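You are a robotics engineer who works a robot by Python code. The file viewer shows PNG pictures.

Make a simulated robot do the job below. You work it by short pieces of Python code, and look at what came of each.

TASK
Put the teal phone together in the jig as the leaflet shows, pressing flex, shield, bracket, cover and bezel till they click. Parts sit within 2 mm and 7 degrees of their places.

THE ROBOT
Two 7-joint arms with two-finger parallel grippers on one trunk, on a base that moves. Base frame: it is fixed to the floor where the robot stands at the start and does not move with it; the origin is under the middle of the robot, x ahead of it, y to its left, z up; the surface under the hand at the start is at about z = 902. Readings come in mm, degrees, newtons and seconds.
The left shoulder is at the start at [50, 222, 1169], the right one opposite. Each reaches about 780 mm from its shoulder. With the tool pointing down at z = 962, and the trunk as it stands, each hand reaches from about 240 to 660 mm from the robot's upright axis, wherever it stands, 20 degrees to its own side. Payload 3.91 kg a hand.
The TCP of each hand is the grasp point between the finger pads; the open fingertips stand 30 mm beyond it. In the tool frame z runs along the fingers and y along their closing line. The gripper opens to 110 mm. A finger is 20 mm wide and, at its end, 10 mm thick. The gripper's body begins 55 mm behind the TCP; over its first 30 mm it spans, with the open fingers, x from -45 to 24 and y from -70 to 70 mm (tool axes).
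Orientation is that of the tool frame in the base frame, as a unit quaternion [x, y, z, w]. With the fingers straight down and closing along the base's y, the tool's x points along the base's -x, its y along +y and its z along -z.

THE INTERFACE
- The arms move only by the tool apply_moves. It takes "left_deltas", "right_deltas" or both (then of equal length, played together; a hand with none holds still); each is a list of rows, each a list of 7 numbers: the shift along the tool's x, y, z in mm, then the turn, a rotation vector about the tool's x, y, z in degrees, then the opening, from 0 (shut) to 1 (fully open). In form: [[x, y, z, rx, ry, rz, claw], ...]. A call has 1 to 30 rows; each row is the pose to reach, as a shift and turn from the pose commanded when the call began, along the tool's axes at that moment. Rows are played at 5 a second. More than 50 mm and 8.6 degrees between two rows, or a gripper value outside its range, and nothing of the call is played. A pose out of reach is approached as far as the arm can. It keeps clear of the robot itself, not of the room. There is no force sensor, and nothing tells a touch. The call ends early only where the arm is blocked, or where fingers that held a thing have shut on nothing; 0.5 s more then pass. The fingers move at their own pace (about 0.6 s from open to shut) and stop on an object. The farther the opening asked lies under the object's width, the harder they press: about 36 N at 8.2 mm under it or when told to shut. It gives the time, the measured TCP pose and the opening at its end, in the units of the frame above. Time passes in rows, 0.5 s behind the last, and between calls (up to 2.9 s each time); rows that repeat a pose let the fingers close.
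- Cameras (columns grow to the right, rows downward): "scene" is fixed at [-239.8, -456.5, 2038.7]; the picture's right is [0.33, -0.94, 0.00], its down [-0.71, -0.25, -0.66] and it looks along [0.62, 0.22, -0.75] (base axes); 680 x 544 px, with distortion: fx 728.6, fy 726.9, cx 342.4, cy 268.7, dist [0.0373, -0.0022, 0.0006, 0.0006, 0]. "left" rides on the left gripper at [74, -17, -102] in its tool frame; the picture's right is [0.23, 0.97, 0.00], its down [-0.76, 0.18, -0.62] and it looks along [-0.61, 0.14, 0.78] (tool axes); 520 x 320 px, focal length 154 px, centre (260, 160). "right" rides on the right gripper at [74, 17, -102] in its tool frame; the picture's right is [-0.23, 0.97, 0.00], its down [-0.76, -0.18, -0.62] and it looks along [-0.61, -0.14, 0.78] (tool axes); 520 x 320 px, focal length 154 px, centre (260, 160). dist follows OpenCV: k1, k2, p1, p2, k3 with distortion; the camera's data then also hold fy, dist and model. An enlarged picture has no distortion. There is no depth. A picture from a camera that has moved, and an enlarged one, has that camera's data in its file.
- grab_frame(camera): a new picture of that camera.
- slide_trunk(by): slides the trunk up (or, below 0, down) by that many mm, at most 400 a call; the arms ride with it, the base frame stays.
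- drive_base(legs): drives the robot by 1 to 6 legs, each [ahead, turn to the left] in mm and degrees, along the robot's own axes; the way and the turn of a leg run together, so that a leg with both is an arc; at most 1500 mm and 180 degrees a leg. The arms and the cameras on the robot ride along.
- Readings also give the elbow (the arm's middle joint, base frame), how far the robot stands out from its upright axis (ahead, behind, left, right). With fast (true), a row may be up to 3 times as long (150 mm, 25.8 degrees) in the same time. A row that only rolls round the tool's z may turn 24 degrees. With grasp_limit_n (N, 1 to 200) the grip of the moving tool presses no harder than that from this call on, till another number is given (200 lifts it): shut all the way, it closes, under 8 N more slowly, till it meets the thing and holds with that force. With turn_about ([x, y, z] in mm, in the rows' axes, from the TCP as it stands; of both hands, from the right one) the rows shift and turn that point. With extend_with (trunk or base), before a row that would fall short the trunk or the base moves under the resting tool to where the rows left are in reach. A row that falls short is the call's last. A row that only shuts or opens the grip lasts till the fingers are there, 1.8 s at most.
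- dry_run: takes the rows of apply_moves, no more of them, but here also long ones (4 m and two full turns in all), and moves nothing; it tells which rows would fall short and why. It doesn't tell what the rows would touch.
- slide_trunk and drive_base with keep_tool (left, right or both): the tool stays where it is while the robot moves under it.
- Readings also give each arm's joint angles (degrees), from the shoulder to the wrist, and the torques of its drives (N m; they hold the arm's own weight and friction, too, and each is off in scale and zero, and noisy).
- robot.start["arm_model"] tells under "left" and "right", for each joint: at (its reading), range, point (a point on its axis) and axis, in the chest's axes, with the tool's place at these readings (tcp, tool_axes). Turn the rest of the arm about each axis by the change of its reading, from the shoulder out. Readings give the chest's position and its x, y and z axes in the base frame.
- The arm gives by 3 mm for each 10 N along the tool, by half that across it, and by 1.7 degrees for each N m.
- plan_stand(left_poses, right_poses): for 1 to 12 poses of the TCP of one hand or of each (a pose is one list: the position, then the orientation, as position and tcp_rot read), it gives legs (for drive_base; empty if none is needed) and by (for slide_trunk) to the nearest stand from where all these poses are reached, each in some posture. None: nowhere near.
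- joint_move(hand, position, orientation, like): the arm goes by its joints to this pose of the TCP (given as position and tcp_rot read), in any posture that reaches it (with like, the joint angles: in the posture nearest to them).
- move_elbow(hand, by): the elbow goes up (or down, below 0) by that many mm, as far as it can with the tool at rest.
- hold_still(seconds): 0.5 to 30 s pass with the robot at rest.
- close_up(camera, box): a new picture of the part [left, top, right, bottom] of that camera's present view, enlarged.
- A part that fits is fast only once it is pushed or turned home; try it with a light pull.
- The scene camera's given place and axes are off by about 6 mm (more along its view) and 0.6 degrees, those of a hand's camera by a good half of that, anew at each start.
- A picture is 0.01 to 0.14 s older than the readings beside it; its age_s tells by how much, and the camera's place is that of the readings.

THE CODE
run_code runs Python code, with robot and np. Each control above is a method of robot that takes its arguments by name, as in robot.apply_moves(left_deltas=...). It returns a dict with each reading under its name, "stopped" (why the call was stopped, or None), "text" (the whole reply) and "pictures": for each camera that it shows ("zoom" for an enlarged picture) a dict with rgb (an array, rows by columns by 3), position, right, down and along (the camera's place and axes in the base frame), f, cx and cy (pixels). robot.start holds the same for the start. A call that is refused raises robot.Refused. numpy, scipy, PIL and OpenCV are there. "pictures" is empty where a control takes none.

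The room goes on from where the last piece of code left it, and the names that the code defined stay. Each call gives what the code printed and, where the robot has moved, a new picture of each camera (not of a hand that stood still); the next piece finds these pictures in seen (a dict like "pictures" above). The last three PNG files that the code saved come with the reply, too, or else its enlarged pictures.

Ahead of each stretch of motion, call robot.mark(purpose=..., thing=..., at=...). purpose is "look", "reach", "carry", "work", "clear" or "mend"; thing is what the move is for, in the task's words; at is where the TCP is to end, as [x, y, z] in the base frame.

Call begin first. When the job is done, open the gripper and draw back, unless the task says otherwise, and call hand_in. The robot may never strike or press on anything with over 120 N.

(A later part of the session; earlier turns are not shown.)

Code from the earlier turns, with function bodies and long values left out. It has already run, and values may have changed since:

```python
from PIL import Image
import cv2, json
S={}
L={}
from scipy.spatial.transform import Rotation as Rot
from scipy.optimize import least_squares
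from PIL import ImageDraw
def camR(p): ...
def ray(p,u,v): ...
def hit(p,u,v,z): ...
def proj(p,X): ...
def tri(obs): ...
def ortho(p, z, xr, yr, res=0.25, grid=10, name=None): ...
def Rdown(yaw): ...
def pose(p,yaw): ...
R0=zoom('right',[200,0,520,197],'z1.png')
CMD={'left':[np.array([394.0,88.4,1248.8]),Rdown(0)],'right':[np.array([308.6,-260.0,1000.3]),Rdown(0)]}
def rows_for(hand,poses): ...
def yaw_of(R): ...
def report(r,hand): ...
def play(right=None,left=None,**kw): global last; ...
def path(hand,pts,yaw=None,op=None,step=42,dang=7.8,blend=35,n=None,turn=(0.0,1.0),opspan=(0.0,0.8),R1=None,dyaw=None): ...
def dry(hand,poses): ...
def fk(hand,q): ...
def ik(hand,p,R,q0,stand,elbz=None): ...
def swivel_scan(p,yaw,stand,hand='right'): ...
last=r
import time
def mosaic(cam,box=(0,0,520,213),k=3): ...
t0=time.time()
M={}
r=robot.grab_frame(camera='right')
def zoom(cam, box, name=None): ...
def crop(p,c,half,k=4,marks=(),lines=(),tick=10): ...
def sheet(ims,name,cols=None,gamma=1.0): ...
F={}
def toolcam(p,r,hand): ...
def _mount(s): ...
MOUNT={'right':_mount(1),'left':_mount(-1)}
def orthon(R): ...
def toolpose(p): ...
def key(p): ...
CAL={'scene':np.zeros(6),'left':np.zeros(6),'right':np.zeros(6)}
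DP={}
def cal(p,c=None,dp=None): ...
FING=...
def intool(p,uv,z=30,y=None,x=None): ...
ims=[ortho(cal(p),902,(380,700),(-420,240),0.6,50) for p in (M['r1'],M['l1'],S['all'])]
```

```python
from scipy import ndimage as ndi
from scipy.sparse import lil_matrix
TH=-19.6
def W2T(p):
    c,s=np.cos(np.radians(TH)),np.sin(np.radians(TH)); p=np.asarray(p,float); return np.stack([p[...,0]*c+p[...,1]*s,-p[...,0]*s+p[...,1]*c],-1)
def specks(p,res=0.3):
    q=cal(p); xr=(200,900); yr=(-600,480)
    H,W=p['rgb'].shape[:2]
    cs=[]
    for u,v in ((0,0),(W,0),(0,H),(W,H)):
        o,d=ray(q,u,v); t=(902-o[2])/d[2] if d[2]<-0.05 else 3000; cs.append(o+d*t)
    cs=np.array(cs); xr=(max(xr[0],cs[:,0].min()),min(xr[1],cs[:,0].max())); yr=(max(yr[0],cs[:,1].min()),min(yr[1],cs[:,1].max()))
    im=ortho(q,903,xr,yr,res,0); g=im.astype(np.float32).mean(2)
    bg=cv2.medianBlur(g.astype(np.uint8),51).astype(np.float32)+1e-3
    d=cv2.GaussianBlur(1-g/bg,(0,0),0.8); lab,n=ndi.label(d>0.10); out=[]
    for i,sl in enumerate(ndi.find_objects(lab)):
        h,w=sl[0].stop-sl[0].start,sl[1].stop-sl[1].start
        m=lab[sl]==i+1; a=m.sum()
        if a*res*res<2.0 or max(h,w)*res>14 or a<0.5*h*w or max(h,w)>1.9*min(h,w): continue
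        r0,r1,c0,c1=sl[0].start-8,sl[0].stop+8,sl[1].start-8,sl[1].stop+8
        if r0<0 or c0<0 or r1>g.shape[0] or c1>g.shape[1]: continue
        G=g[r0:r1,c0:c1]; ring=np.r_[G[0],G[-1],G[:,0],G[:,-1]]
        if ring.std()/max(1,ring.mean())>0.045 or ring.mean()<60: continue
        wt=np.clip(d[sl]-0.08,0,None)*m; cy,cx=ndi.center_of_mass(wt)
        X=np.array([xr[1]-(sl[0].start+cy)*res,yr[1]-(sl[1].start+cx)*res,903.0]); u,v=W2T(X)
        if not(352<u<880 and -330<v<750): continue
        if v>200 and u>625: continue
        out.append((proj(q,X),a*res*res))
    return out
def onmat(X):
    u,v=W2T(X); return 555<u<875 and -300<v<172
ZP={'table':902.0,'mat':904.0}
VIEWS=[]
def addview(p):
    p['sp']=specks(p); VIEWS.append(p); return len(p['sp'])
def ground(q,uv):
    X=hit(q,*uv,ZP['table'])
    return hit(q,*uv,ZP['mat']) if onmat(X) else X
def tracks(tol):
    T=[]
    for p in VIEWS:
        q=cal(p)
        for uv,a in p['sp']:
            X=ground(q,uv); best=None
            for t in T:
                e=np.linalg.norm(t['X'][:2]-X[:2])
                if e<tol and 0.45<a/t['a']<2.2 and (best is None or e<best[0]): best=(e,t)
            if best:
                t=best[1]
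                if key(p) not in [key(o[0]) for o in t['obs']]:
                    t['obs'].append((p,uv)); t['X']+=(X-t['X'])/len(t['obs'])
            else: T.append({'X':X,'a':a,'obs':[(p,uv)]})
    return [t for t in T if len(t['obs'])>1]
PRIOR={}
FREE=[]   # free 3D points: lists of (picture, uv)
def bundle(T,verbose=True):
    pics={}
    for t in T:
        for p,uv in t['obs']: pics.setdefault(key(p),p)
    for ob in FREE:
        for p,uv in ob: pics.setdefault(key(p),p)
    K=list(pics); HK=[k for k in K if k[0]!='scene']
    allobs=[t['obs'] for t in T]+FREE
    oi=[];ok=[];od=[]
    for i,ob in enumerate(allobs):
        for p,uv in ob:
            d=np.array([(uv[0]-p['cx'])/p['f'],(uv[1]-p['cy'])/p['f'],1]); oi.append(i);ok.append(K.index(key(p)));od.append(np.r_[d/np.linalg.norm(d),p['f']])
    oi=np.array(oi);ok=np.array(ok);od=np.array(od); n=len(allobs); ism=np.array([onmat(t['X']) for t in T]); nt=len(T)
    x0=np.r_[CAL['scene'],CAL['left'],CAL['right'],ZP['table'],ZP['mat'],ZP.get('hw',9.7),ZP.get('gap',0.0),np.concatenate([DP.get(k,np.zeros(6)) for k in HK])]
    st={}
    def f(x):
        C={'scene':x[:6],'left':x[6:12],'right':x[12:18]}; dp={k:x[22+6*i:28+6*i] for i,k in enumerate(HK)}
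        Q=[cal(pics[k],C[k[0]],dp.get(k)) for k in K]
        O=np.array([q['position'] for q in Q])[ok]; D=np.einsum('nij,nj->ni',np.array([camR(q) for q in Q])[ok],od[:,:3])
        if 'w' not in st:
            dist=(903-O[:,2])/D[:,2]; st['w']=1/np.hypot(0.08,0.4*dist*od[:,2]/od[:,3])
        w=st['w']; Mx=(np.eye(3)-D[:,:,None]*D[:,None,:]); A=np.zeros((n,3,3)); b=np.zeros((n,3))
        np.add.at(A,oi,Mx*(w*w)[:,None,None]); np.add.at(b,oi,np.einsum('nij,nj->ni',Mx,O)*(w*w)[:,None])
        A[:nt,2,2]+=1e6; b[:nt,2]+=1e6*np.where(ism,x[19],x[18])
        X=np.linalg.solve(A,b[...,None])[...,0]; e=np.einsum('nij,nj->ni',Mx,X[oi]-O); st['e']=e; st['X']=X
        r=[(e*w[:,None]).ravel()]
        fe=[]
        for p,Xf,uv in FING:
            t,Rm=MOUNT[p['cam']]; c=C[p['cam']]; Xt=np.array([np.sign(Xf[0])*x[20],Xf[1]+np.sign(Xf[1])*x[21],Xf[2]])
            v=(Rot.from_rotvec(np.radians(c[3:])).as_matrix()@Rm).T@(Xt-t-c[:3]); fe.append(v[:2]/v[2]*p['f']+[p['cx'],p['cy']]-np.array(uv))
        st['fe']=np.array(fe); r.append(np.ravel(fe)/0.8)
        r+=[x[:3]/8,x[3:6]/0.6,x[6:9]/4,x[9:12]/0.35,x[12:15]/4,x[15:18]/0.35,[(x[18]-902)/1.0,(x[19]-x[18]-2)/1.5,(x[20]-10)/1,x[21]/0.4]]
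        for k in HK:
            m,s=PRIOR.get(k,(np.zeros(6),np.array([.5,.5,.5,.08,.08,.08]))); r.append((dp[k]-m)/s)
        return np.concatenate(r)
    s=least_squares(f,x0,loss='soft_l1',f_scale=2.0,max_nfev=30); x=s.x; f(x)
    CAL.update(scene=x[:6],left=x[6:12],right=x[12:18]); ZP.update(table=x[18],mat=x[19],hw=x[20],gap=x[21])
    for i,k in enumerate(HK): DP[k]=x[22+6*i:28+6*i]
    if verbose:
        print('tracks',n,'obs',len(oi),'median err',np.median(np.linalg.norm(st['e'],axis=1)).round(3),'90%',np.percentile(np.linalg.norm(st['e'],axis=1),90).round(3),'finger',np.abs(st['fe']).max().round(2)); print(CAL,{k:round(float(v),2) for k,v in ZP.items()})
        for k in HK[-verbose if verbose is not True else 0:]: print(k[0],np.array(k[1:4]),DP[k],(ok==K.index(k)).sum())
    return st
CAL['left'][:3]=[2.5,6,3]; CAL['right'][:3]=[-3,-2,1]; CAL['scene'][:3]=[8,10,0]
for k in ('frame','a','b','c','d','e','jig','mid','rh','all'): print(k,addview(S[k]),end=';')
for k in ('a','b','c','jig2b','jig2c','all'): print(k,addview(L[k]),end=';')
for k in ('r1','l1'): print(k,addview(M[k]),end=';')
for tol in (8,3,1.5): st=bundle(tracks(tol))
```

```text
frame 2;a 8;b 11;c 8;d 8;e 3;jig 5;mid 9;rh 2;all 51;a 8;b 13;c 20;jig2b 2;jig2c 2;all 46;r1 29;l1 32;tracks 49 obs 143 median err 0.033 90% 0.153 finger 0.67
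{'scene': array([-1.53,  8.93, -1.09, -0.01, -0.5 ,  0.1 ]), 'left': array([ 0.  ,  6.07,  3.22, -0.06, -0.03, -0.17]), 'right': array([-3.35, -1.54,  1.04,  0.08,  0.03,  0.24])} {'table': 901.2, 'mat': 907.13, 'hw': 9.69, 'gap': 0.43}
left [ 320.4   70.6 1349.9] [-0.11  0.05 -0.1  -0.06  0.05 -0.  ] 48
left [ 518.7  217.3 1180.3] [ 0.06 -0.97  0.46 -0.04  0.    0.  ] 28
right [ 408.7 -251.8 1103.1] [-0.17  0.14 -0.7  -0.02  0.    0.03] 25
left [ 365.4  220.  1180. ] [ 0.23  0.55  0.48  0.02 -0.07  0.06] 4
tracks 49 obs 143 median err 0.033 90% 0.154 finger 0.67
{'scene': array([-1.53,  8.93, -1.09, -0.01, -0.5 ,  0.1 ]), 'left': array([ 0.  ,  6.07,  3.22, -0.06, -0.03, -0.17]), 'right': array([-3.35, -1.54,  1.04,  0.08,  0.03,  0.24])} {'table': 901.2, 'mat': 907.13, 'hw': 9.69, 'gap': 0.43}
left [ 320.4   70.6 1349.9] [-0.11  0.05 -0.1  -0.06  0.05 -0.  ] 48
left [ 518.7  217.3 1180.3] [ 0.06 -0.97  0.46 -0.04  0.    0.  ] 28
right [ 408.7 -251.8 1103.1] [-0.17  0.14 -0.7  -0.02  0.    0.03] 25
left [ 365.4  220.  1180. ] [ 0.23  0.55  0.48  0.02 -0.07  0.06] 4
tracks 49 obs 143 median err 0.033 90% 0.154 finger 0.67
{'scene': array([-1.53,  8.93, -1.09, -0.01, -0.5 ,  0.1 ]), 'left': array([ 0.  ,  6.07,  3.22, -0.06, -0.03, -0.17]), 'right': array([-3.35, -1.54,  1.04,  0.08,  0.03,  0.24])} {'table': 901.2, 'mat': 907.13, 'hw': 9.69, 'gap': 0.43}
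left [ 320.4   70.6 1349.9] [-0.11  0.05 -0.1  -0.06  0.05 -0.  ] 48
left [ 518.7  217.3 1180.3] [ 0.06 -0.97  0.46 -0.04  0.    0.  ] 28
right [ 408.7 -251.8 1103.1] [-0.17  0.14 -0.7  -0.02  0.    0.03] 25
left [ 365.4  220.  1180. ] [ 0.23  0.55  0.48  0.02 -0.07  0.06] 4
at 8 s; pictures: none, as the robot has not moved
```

```python
import inspect
J={}
J['b']=zoom('left',[148,0,250,62.8]); J['t']=zoom('left',[190,112,276.7,165.3])
sheet([crop(J['b'],(260,160),(260,160),2,tick=20),crop(J['t'],(260,160),(260,160),2,tick=20)],'z1.png',1,0.7)
sheet([crop(L['jig2b'],(260,160),(260,160),2,tick=20),crop(L['jig2c'],(260,160),(260,160),2,tick=20)],'z2.png',1,0.7)
sheet([crop(S['jig'],(340,272),(340,272),2,tick=20)],'z3.png',1,0.7)
```

```text
at 8 s; pictures: z1.png, z2.png, z3.png
```

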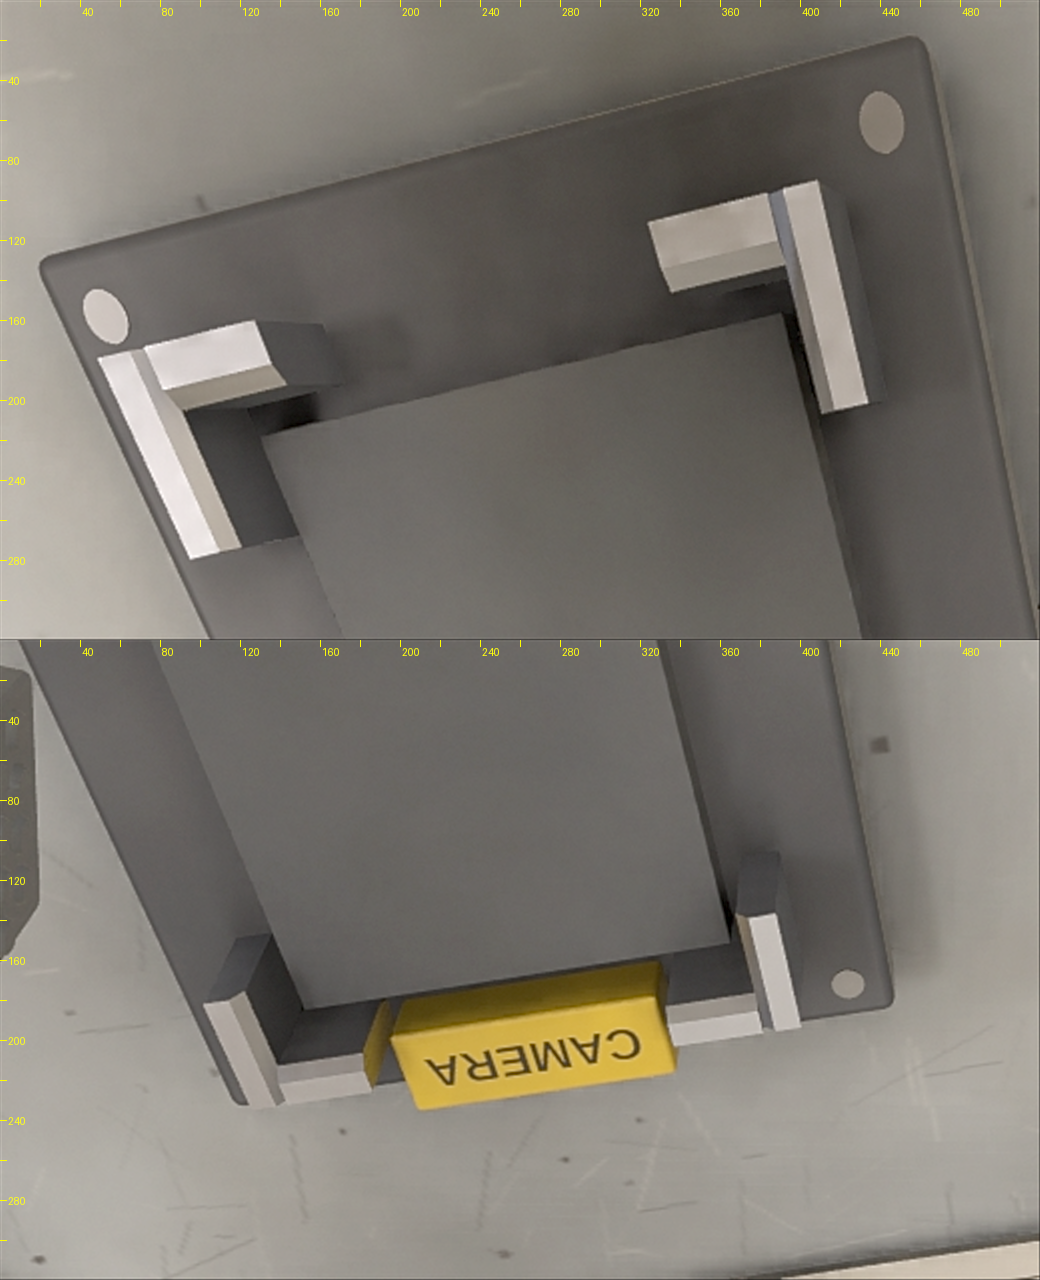

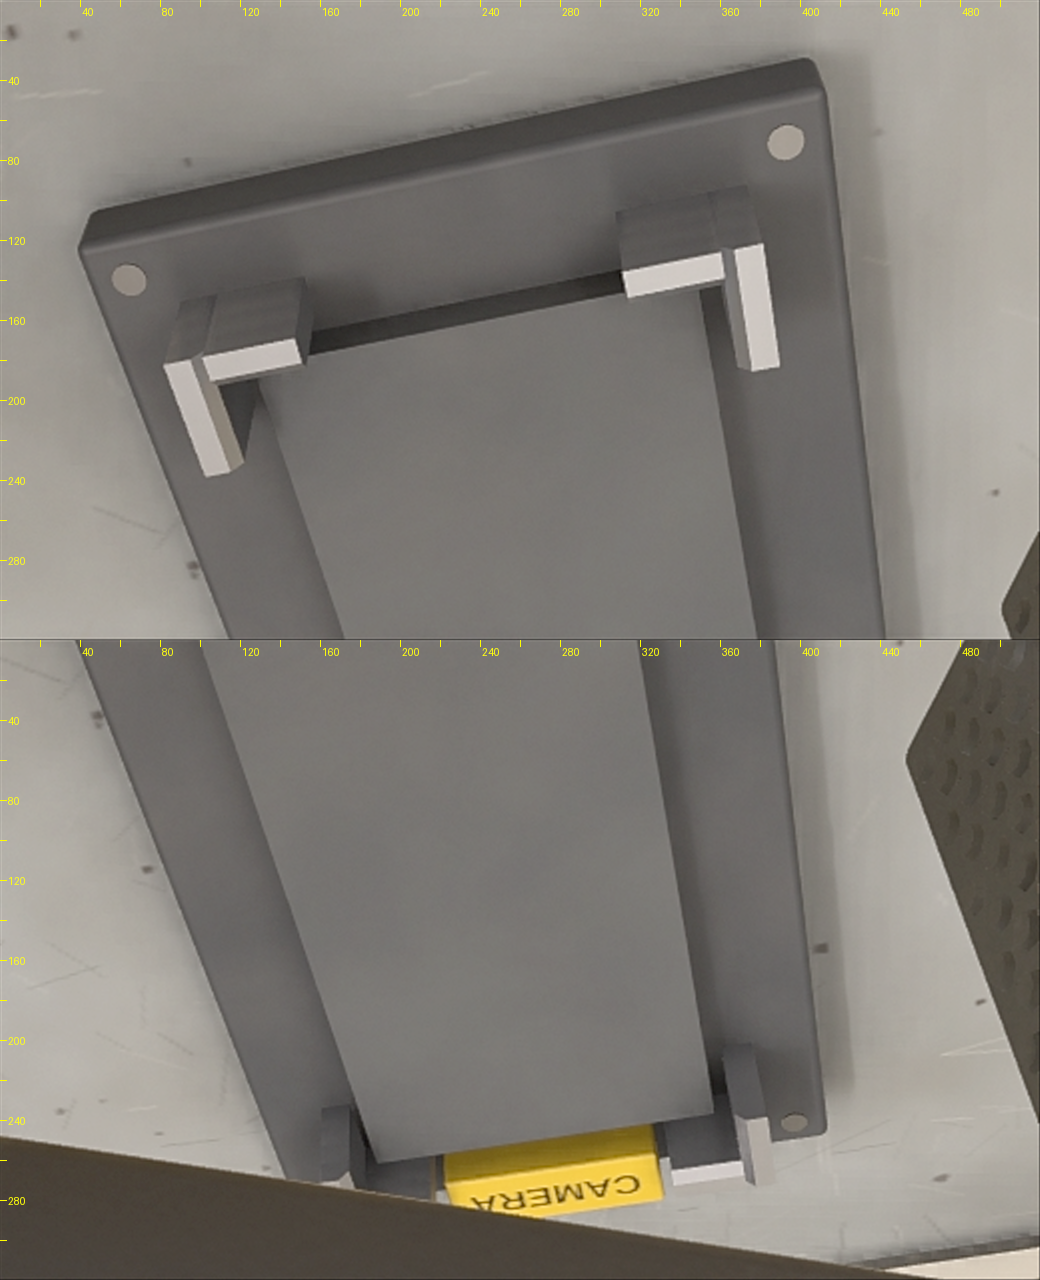

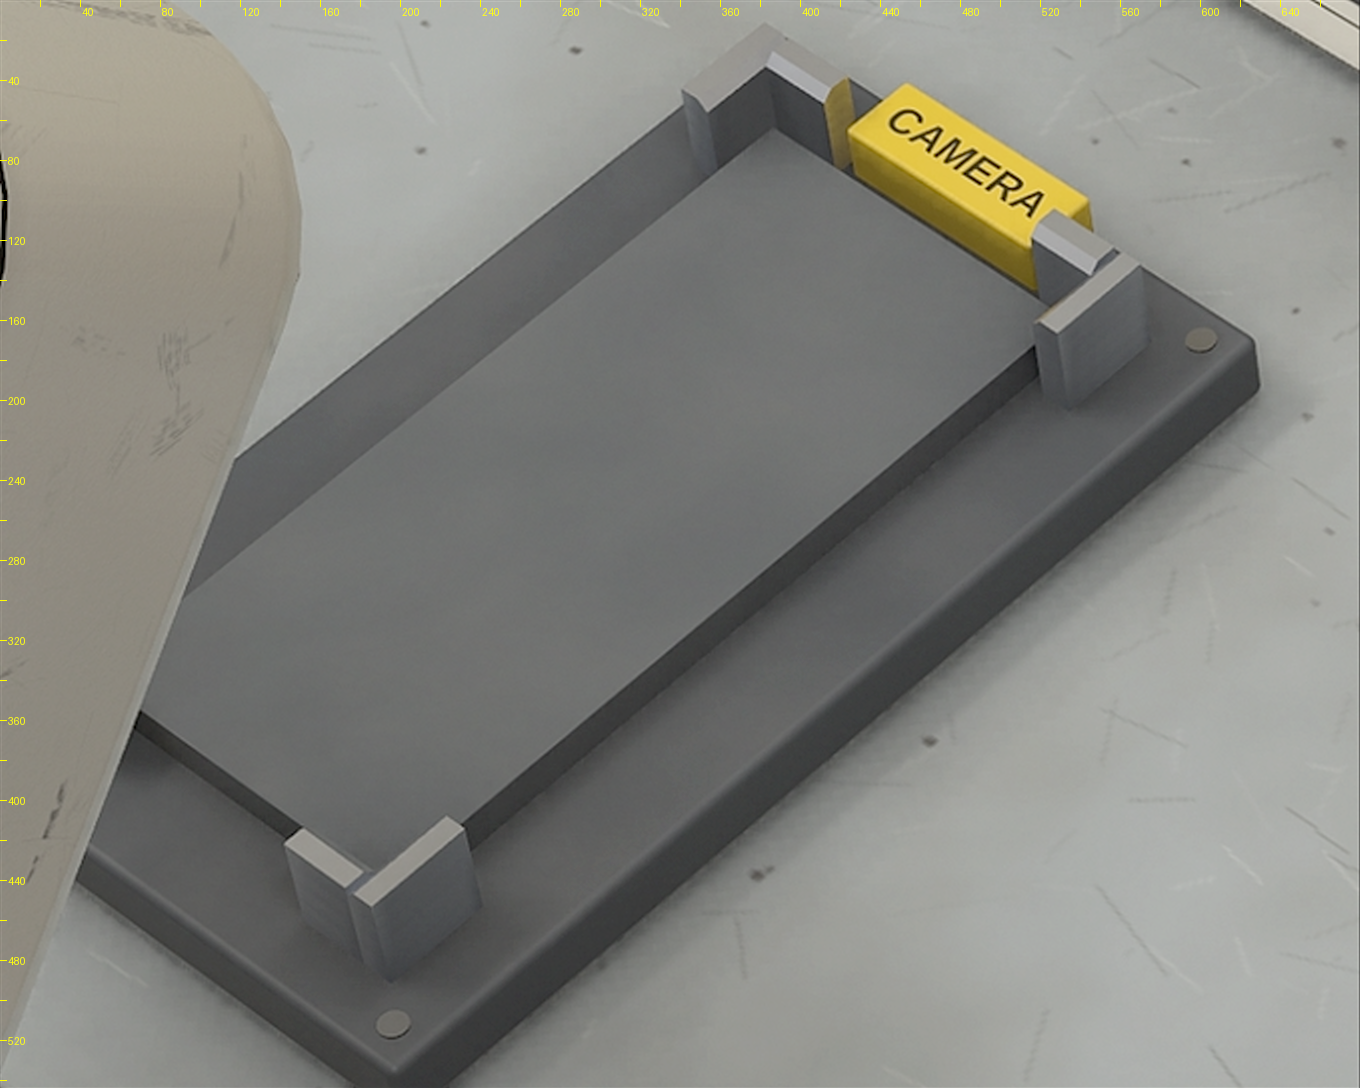

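```python
JP={
'screwBR':[(J['b'],(52.8,158)),(L['jig2b'],(64.5,140)),(S['jig'],(196.5,511.5))],
'screwBL':[(J['b'],(440.7,61)),(L['jig2b'],(392.7,71.2))],
'screwTL':[(J['t'],(423.8,172)),(L['jig2c'],(397,241.3))],
'postBRout':[(J['b'],(49,178.7)),(L['jig2b'],(82,182.2)),(S['jig'],(185.7,453))],
'postBRend':[(J['b'],(95,279.5)),(L['jig2b'],(102.7,238.2)),(S['jig'],(232,413.7))],
'postBRend2':[(J['b'],(127.2,160)),(L['jig2b'],(147,169)),(S['jig'],(142.2,421.2))],
'postBLout':[(J['b'],(408.7,90)),(L['jig2b'],(381.5,121.5))],
'postBLend':[(J['b'],(434,201.5)),(L['jig2b'],(389.7,183.2))],
'chamBR':[(J['b'],(120.5,273.2)),(L['jig2b'],(121.7,230.7))],
'bedTL':[(J['t'],(365.3,150.8)),(L['jig2c'],(357,236.2)),(S['jig'],(387.5,64))],
'bedTR':[(J['t'],(152.5,184.5)),(L['jig2c'],(188.7,261.2))],
'postTRend':[(J['t'],(102,182)),(S['jig'],(528,167))],
'postTLend':[(J['t'],(387.7,136)),(S['jig'],(341,45.5))],
'yel':[(J['t'],(338.5,215.5)),(L['jig2c'],(332,279)),(S['jig'],(453,41))],
}
FREE[:]=[v for k,v in JP.items() if k not in('yel',)]
st=bundle(tracks(1.5))
def T3(obs): return tri([(cal(p),*uv) for p,uv in obs])
JX={}
for k,v in JP.items():
    X,e=T3(v); JX[k]=X; print(k,X,W2T(X),e)
zb=(JX['bedTL'][2]+JX['bedTR'][2])/2
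bed=np.array([JX['bedTL'],JX['bedTR'],hit(cal(J['b']),130.7,218,zb),hit(cal(J['b']),391,156.5,zb)])
print(bed,W2T(bed),bed.mean(0))
d=bed[0]+bed[1]-bed[2]-bed[3]; print(np.degrees(np.arctan2(d[1],d[0])))
d=JX['screwTL']-JX['screwBL']; print(np.degrees(np.arctan2(d[1],d[0])),(JX['screwTL']+JX['screwBR'])/2)
```

```text
tracks 62 obs 174 median err 0.031 90% 0.13 finger 0.67
{'scene': array([-1.44,  8.95, -1.04, -0.02, -0.49,  0.1 ]), 'left': array([ 0.01,  6.1 ,  3.2 , -0.05, -0.03, -0.16]), 'right': array([-3.34, -1.53,  1.03,  0.09,  0.03,  0.24])} {'table': 901.21, 'mat': 907.15, 'hw': 9.69, 'gap': 0.44}
left [ 320.4   70.6 1349.9] [-0.1   0.04 -0.13 -0.06  0.05  0.  ] 48
left [ 518.7  217.3 1180.3] [ 0.04 -1.04  0.42 -0.03 -0.01  0.  ] 41
right [ 408.7 -251.8 1103.1] [-0.17  0.12 -0.7  -0.02  0.    0.04] 25
left [ 365.4  220.  1180. ] [ 0.24  0.62  0.58  0.02 -0.05  0.06] 15
screwBR [453.83 108.92 917.65] [391.   254.84] [0.01, 0.06, 0.07]
screwBL [487.35 205.   917.63] [390.34 356.6 ] [0.04, 0.04]
screwTL [662.76 143.83 917.45] [576.11 357.82] [0.01, 0.01]
postBRout [461.13 113.28 937.03] [396.41 261.4 ] [0.05, 0.05, 0.04]
postBRend [480.07 106.67 937.19] [416.47 261.53] [0.07, 0.03, 0.05]
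postBRend2 [467.79 132.18 937.02] [396.34 281.44] [0.01, 0.07, 0.07]
postBLout [490.36 197.2  937.  ] [395.8  350.27] [0.02, 0.02]
postBLend [509.39 190.54 937.14] [415.96 350.37] [0.06, 0.06]
chamBR [481.98 112.27 934.92] [416.39 267.44] [0.01, 0.01]
bedTL [643.48 133.56 924.4 ] [561.39 341.67] [0.19, 0.09, 0.1]
bedTR [620.24  67.9  924.89] [561.52 272.02] [0.03, 0.03]
postTRend [607.29  62.31 936.85] [551.2  262.42] [0.11, 0.11]
postTLend [636.66 146.12 936.18] [550.75 351.22] [0.01, 0.01]
yel [657.68 114.87 928.41] [581.04 328.84] [0.08, 0.11, 0.07]
[[643.48 133.56 924.4 ]
 [620.24  67.9  924.89]
 [473.38 119.32 924.64]
 [496.33 184.89 924.64]] [[561.39 341.67]
 [561.52 272.02]
 [405.93 271.2 ]
 [405.56 340.67]] [558.36 126.41 924.64]
-19.263984306671862
-19.225709615551903 [558.3  126.37 917.55]
at 8 s; pictures: none, as the robot has not moved
```

```python
TH=-19.25
def T2W(u,v,z):
    c,s=np.cos(np.radians(TH)),np.sin(np.radians(TH)); return np.array([u*c-v*s,u*s+v*c,z])
JC=np.array([558.33,126.39]); JU,JV=W2T(JC); print(JU,JV)
def virt(hand,p,R):
    t,Rm=MOUNT[hand]; Rt=R.as_matrix(); Rc=Rt@Rm
    return dict(position=np.array(p)+Rt@(t+CAL[hand][:3]),right=Rc[:,0],down=Rc[:,1],along=Rc[:,2],f=154.4,cx=260,cy=160)
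for u,yw,tl in ((462,-19,25),(430,-19,25),(430,-10,25),(410,-25,25),(410,0,25)):
    Rl=Rot.from_euler('z',yw,degrees=True)*Rot.from_euler('x',-tl,degrees=True)*Rdown(0); pp=T2W(u,JV+205,1015)
    print(u,yw,tl,Rl.apply([0,0,1]),proj(virt('left',pp,Rl),[T2W(JU+a,JV+b,930) for a in(-80,80) for b in (-37,37)]).round(0).tolist())
    dry('left',path('left',[pp],R1=Rl))
fr=np.array([hit(cal(S['frame']),*uv,924) for uv in ((84,354),(391,80),(559,178),(256,468))]); print(fr,W2T(fr),fr.mean(0))
dry('right',path('right',[[*fr.mean(0)[:2],1000]],R1=Rdown(TH)))
```

```text
485.44362210113957 303.39958925701603
462 -19 25 [-0.14 -0.4  -0.91] [[130.0, 15.0], [173.0, 29.0], [153.0, 124.0], [183.0, 140.0]]
left hand would fall short: row 5, 6, 7 (row 5: joint 6, 7 at its end (1 is at the shoulder); short by 6.0 mm and 1.0 degrees; another posture of the arm reaches the last pose; with extend_with the robot looks for a place from which the rows are in reach)
430 -19 25 [-0.14 -0.4  -0.91] [[136.0, 44.0], [176.0, 59.0], [156.0, 138.0], [184.0, 153.0]]
left hand would fall short: row 6, 7 (row 6: joint 6, 7 at its end (1 is at the shoulder); short by 10.0 mm and 2.0 degrees; another posture of the arm reaches the last pose; with extend_with the robot looks for a place from which the rows are in reach)
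430 -10 25 [-0.07 -0.42 -0.91] [[132.0, 10.0], [177.0, 37.0], [145.0, 117.0], [175.0, 137.0]]
every row is in reach
410 -25 25 [-0.18 -0.38 -0.91] [[144.0, 78.0], [178.0, 89.0], [165.0, 158.0], [191.0, 170.0]]
left hand would fall short: row 5, 6, 7 (row 5: joint 6, 7 at its end (1 is at the shoulder); short by 33.0 mm and 5.0 degrees; another posture of the arm reaches the last pose; with extend_with the robot looks for a place from which the rows are in reach)
410 0 25 [ 0.   -0.42 -0.91] [[132.0, -12.0], [180.0, 29.0], [134.0, 99.0], [165.0, 126.0]]
every row is in reach
[[ 592.48  -43.21  924.  ]
 [ 743.03  -96.76  924.  ]
 [ 719.19 -166.16  924.  ]
 [ 567.05 -113.46  924.  ]] [[573.6  154.54]
 [733.39 153.62]
 [733.76  80.24]
 [572.76  79.83]] [ 655.44 -104.9   924.  ]
right hand would fall short: row 6, 7, 8 (row 6: joint 1, 2 at its end (1 is at the shoulder); short by 21.0 mm and 2.0 degrees; another posture of the arm reaches the last pose; with extend_with the robot looks for a place from which the rows are in reach)
at 8 s; pictures: scene
```

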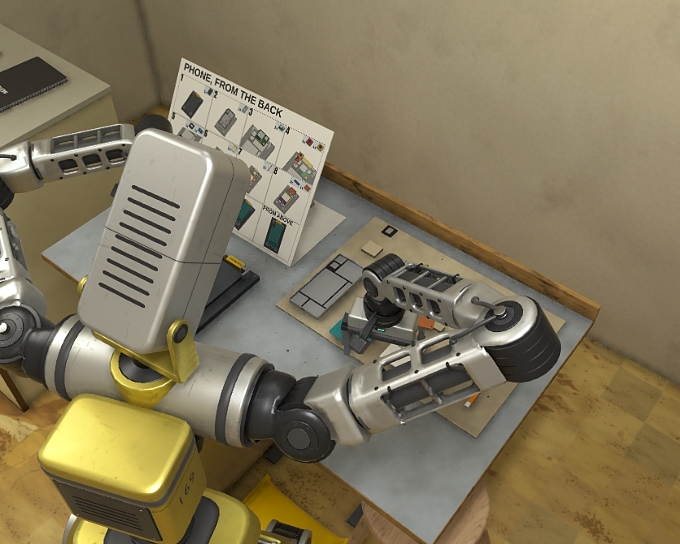

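```python
STAND=(163.5,-17.5,2.45,1169.5)
def fkw(hand,q,stand=None):
    stand=stand or STAND
    Rs=Rot.from_euler('z',stand[2],degrees=True); t,Rm,pp=fk(hand,q); c=np.array([stand[0],stand[1],stand[3]])
    return Rs.apply(t)+c, Rs.as_matrix()@Rm, Rs.apply(pp[3])+c
qa=np.array(last['right_joint angles'])
tgt=T2W(650,117,1010)
for ez in (110,60):
    qb,e,el=ik('right',tgt,Rdown(TH),np.array([110,50,-125,85,110,-70,60.]),STAND,ez); print(qb,e,el)
    for s in np.linspace(0,1,9):
        t,Rm,el=fkw('right',qa+(qb-qa)*s); print('  ',t,Rm[:,2],el)
```

```text
[ 115.09   22.87 -120.71   87.57  115.09  -72.31   76.14] 6.556148809629598e-05 [ 485.77 -325.93 1279.45]
   [ 482.89 -263.87 1000.99] [ 0.  0. -1.] [ 329.55 -470.51 1322.08]
   [ 504.97 -313.95 1008.86] [ 0.07  0.15 -0.99] [ 272.06 -509.35 1281.82]
   [ 519.47 -329.01  995.39] [ 0.12  0.33 -0.93] [ 247.41 -530.59 1218.74]
   [ 539.62 -303.14  974.14] [ 0.11  0.52 -0.85] [ 262.27 -532.71 1154.37]
   [ 563.42 -244.93  961.05] [ 0.03  0.64 -0.77] [ 310.93 -516.23 1110.38]
   [ 581.84 -174.69  960.51] [-0.09  0.65 -0.75] [ 377.38 -483.52 1101.94]
   [ 594.13 -116.87  966.41] [-0.19  0.54 -0.82] [ 440.61 -438.18 1133.38]
   [613.12 -90.87 977.28] [-0.16  0.31 -0.94] [ 481.04 -384.33 1197.73]
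   [ 652.23 -103.84 1010.  ] [-0.  0. -1.] [ 485.77 -325.93 1279.45]
[ 103.71   27.12 -103.84   87.57  102.57  -83.2    79.94] 0.00011008033578367683 [ 494.95 -344.09 1229.79]
   [ 482.89 -263.87 1000.99] [ 0.  0. -1.] [ 329.55 -470.51 1322.08]
   [ 507.33 -316.92 1011.14] [ 0.08  0.11 -0.99] [ 275.28 -507.83 1284.02]
   [ 521.69 -341.12 1000.14] [ 0.12  0.25 -0.96] [ 249.36 -529.31 1224.93]
   [ 540.19 -328.7   978.1 ] [ 0.12  0.41 -0.9 ] [ 258.2  -533.52 1162.25]
   [ 564.86 -283.79  960.49] [ 0.06  0.53 -0.85] [ 298.67 -520.59 1114.23]
   [ 588.93 -220.89  956.04] [-0.03  0.56 -0.83] [ 359.15 -492.13 1095.01]
   [ 607.59 -159.56  963.5 ] [-0.12  0.48 -0.87] [ 422.88 -450.92 1110.95]
   [ 625.41 -117.37  979.56] [-0.12  0.28 -0.95] [ 472.61 -400.38 1159.37]
   [ 652.23 -103.84 1010.  ] [-0.  0. -1.] [ 494.95 -344.09 1229.79]
at 8 s; pictures: none, as the robot has not moved
```

```python
Rl=Rot.from_euler('z',-11,degrees=True)*Rot.from_euler('x',-25,degrees=True)*Rdown(0); pp=T2W(420,JV+205,1015)
pl=path('left',[pp],R1=Rl,op=4); n=len(pl)
pr=path('right',[[545,-245,1080]],R1=Rdown(-10),op=92,n=n)
t=robot.dry_run(left_deltas=rows_for('left',pl),right_deltas=rows_for('right',pr))['text']; print(n,t)
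if 'short' not in t:
    robot.mark(purpose='reach',thing='phone frame',at=[655,-105,945])
    play(left=pl,right=pr)
    M['r2']=mosaic('right'); Image.fromarray(M['r2']['rgb']).save('z1.png')
    print(last['text'])
```

```text
8 every row is in reach
right t 10.2 pos [ 545.  -244.8 1078.8] cmd [ 545. -245. 1080.] yaw -9.87 (cmd -10.00) tilt [-0.1   0.12] w 93.4 stop None
   q [-27.0, 135.4, 32.1, 117.6, 125.0, -70.0, 56.9] tau [7.83, 4.47, 3.95, -2.36, -0.05, -0.01, 0.03] elb [344.0, -433.5, 1357.1]
left t 10.2 pos [ 562.6  341.9 1014.2] cmd [ 564.13  341.5  1015.  ] yaw -10.99 (cmd -11.00) tilt [ -4.88 -23.79] w 4.7 stop None
   q [89.6, 73.0, -86.3, 92.8, -65.0, 90.5, -172.8] tau [10.51, -0.47, 5.77, -0.1, 0.26, 0.08, 0.11] elb [298.9, 488.8, 1170.5]
clock: 10.2
left_position: [562.6, 341.9, 1014.2]
left_tcp_rot: [0.094, 0.972, -0.216, -0.023]
left_gripper_width: 4.7
left_joint angles: [89.6, 73.0, -86.3, 92.8, -65.0, 90.5, -172.8]
left_joint torques: [10.51, -0.47, 5.77, -0.1, 0.26, 0.08, 0.11]
left_elbow: [298.9, 488.8, 1170.5]
right_position: [545.0, -244.8, 1078.8]
right_tcp_rot: [0.086, 0.996, 0.001, -0.001]
right_gripper_width: 93.4
right_joint angles: [-27.0, 135.4, 32.1, 117.6, 125.0, -70.0, 56.9]
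right_joint torques: [7.83, 4.47, 3.95, -2.36, -0.05, -0.01, 0.03]
right_elbow: [344.0, -433.5, 1357.1]
left joints allow a turn about the tool's z of: [0.0, -350.0]
right joints allow a turn about the tool's z of: [120.0, -240.0]
trunk travel left (down, up): [-411.0, 71.0]
robot x, y, heading: [164.5, -16.4, 2.6]
stands out: [480.0, 293.0, 558.0, 498.0]
chest position: [162.9, -18.6, 1168.7]
chest axes: [[0.9991, 0.0418, 0.0], [-0.0418, 0.9991, -0.0001], [0.0, 0.0001, 1.0]]
at 10 s; pictures: scene, right, left, z1.png
```

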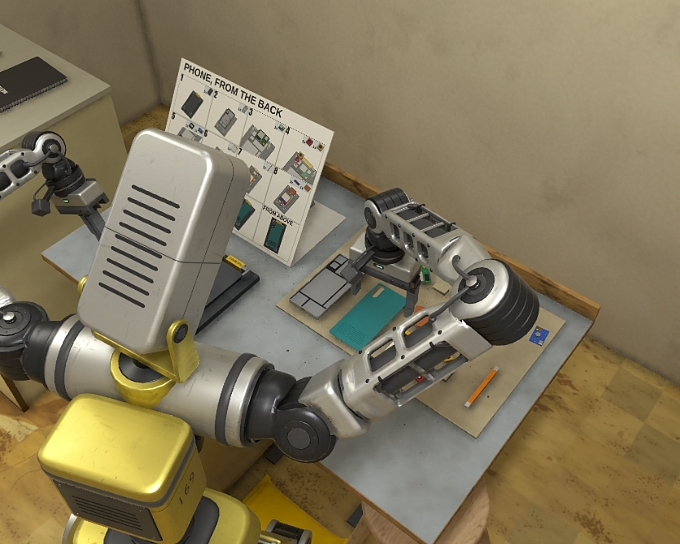

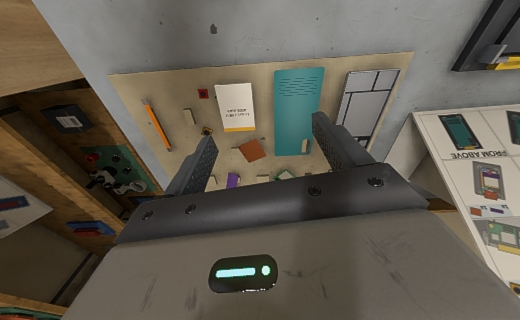

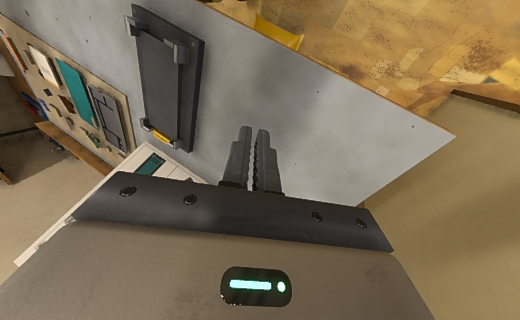

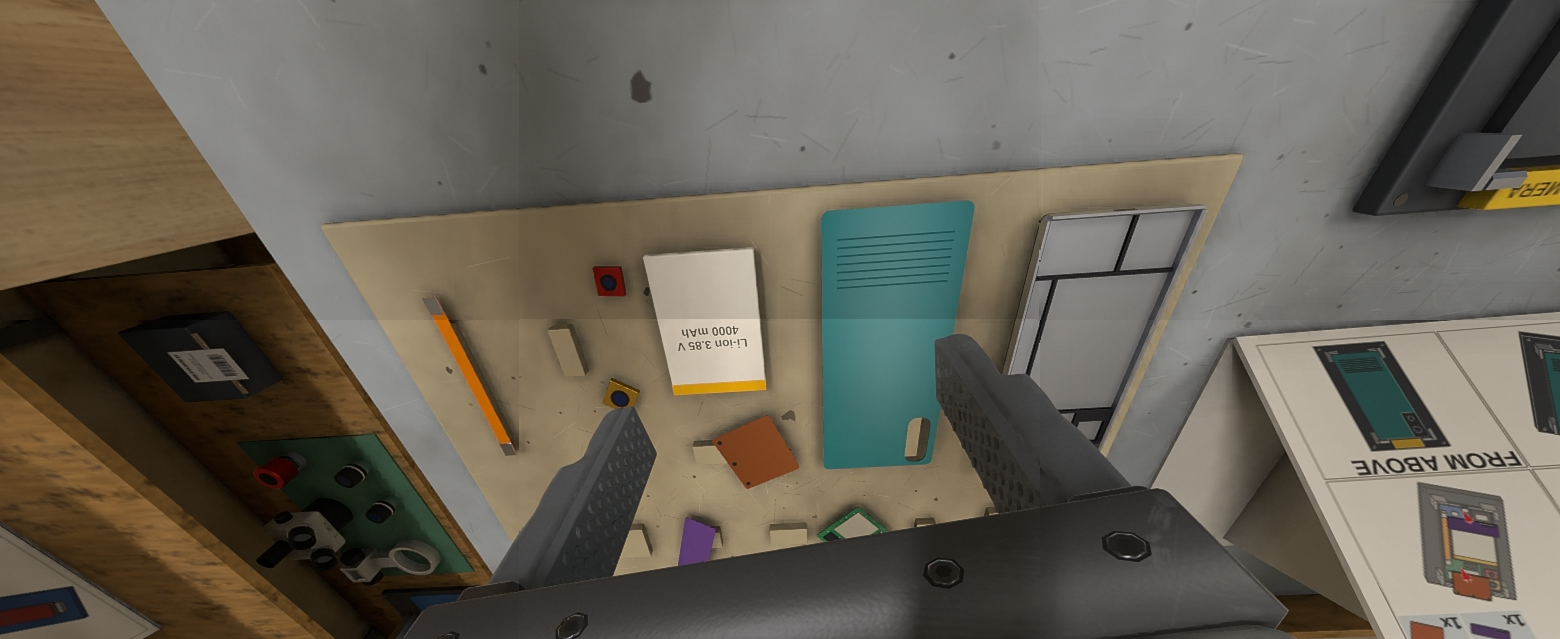

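```python
M['r2h']=mosaic('right',(130,55,130+86.67*4,55+53.33*3),6)
M['l2']=mosaic('left',(0,0,86.67*3,53.33*4),6)
Image.fromarray(M['r2h']['rgb'][:,:1700]).save('z1.png'); Image.fromarray(M['l2']['rgb']).save('z2.png')
print(addview(M['r2']),addview(M['l2']))
tgt=T2W(650,117,1075)
qb,e,el=ik('right',tgt,Rdown(TH),np.array([110,50,-125,85,110,-70,60.]),STAND,100); print(qb,e,el)
for s in np.linspace(0,1,9):
    qa=np.array(last['right_joint angles']); t,Rm,el=fkw('right',qa+(qb-qa)*s); print('  ',t,Rm[:,2],el)
robot.mark(purpose='reach',thing='phone frame',at=[655,-105,945])
try:
    r=robot.joint_move(hand='right',position=[float(v) for v in tgt],orientation=[float(v) for v in Rdown(TH).as_quat()],like=[float(v) for v in qb])
    CMD['right']=[tgt,Rdown(TH)]; report(r,'right'); last=r; print(r['text'])
except robot.Refused as ex: print('refused',ex)
```

```text
24 29
[ 112.31   25.97 -104.57   84.79  110.29  -87.68   77.55] 0.00010925288650742925 [ 484.9  -339.05 1269.74]
   [ 545.28 -243.22 1080.1 ] [ 0.  0. -1.] [ 346.14 -433.74 1357.28]
   [ 555.48 -332.69 1102.77] [ 0.11  0.12 -0.99] [ 279.47 -485.67 1324.91]
   [ 552.56 -383.85 1088.73] [ 0.18  0.29 -0.94] [ 242.43 -520.05 1262.82]
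   [ 561.4  -383.78 1054.02] [ 0.18  0.47 -0.87] [ 245.95 -533.95 1192.07]
   [ 585.39 -336.31 1024.85] [ 0.11  0.61 -0.79] [ 287.9  -526.65 1136.39]
   [ 611.22 -260.19 1016.24] [-0.02  0.65 -0.76] [ 353.94 -499.7  1114.48]
   [ 627.15 -181.79 1025.37] [-0.13  0.56 -0.82] [ 422.38 -456.44 1134.29]
   [ 636.45 -125.22 1043.74] [-0.14  0.33 -0.93] [ 471.26 -401.32 1191.1 ]
   [ 652.23 -103.84 1075.  ] [ 0.  0. -1.] [ 484.9  -339.05 1269.74]
right t 15.1 pos [ 651.9 -103.9 1075.1] cmd [ 652.23 -103.84 1075.  ] yaw -19.11 (cmd -19.25) tilt [ 0.11 -0.02] w 93.4 stop None
   q [109.6, 26.2, -100.3, 84.6, 107.5, -90.2, 78.4] tau [13.1, 0.18, 5.44, -1.67, -0.02, -0.11, -0.03] elb [486.8, -342.0, 1257.4]
clock: 15.1
left_position: [562.4, 342.1, 1014.3]
left_tcp_rot: [0.094, 0.972, -0.215, -0.022]
left_gripper_width: 4.7
left_joint angles: [89.7, 73.0, -86.2, 92.9, -65.0, 90.6, -172.7]
left_joint torques: [10.95, 0.27, 5.84, 0.27, 0.35, -0.06, 0.06]
left_elbow: [298.9, 488.8, 1170.5]
right_position: [651.9, -103.9, 1075.1]
right_tcp_rot: [0.166, 0.986, 0.0, 0.001]
right_gripper_width: 93.4
right_joint angles: [109.6, 26.2, -100.3, 84.6, 107.5, -90.2, 78.4]
right_joint torques: [13.1, 0.18, 5.44, -1.67, -0.02, -0.11, -0.03]
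right_elbow: [486.8, -342.0, 1257.4]
trunk travel left (down, up): [-411.0, 71.0]
robot x, y, heading: [164.5, -16.4, 2.6]
stands out: [532.0, 293.0, 558.0, 402.0]
chest position: [162.8, -18.5, 1168.4]
chest axes: [[0.9991, 0.0417, 0.0], [-0.0417, 0.9991, -0.0001], [0.0, 0.0001, 1.0]]
at 15 s; pictures: scene, right, z1.png, z2.png
```

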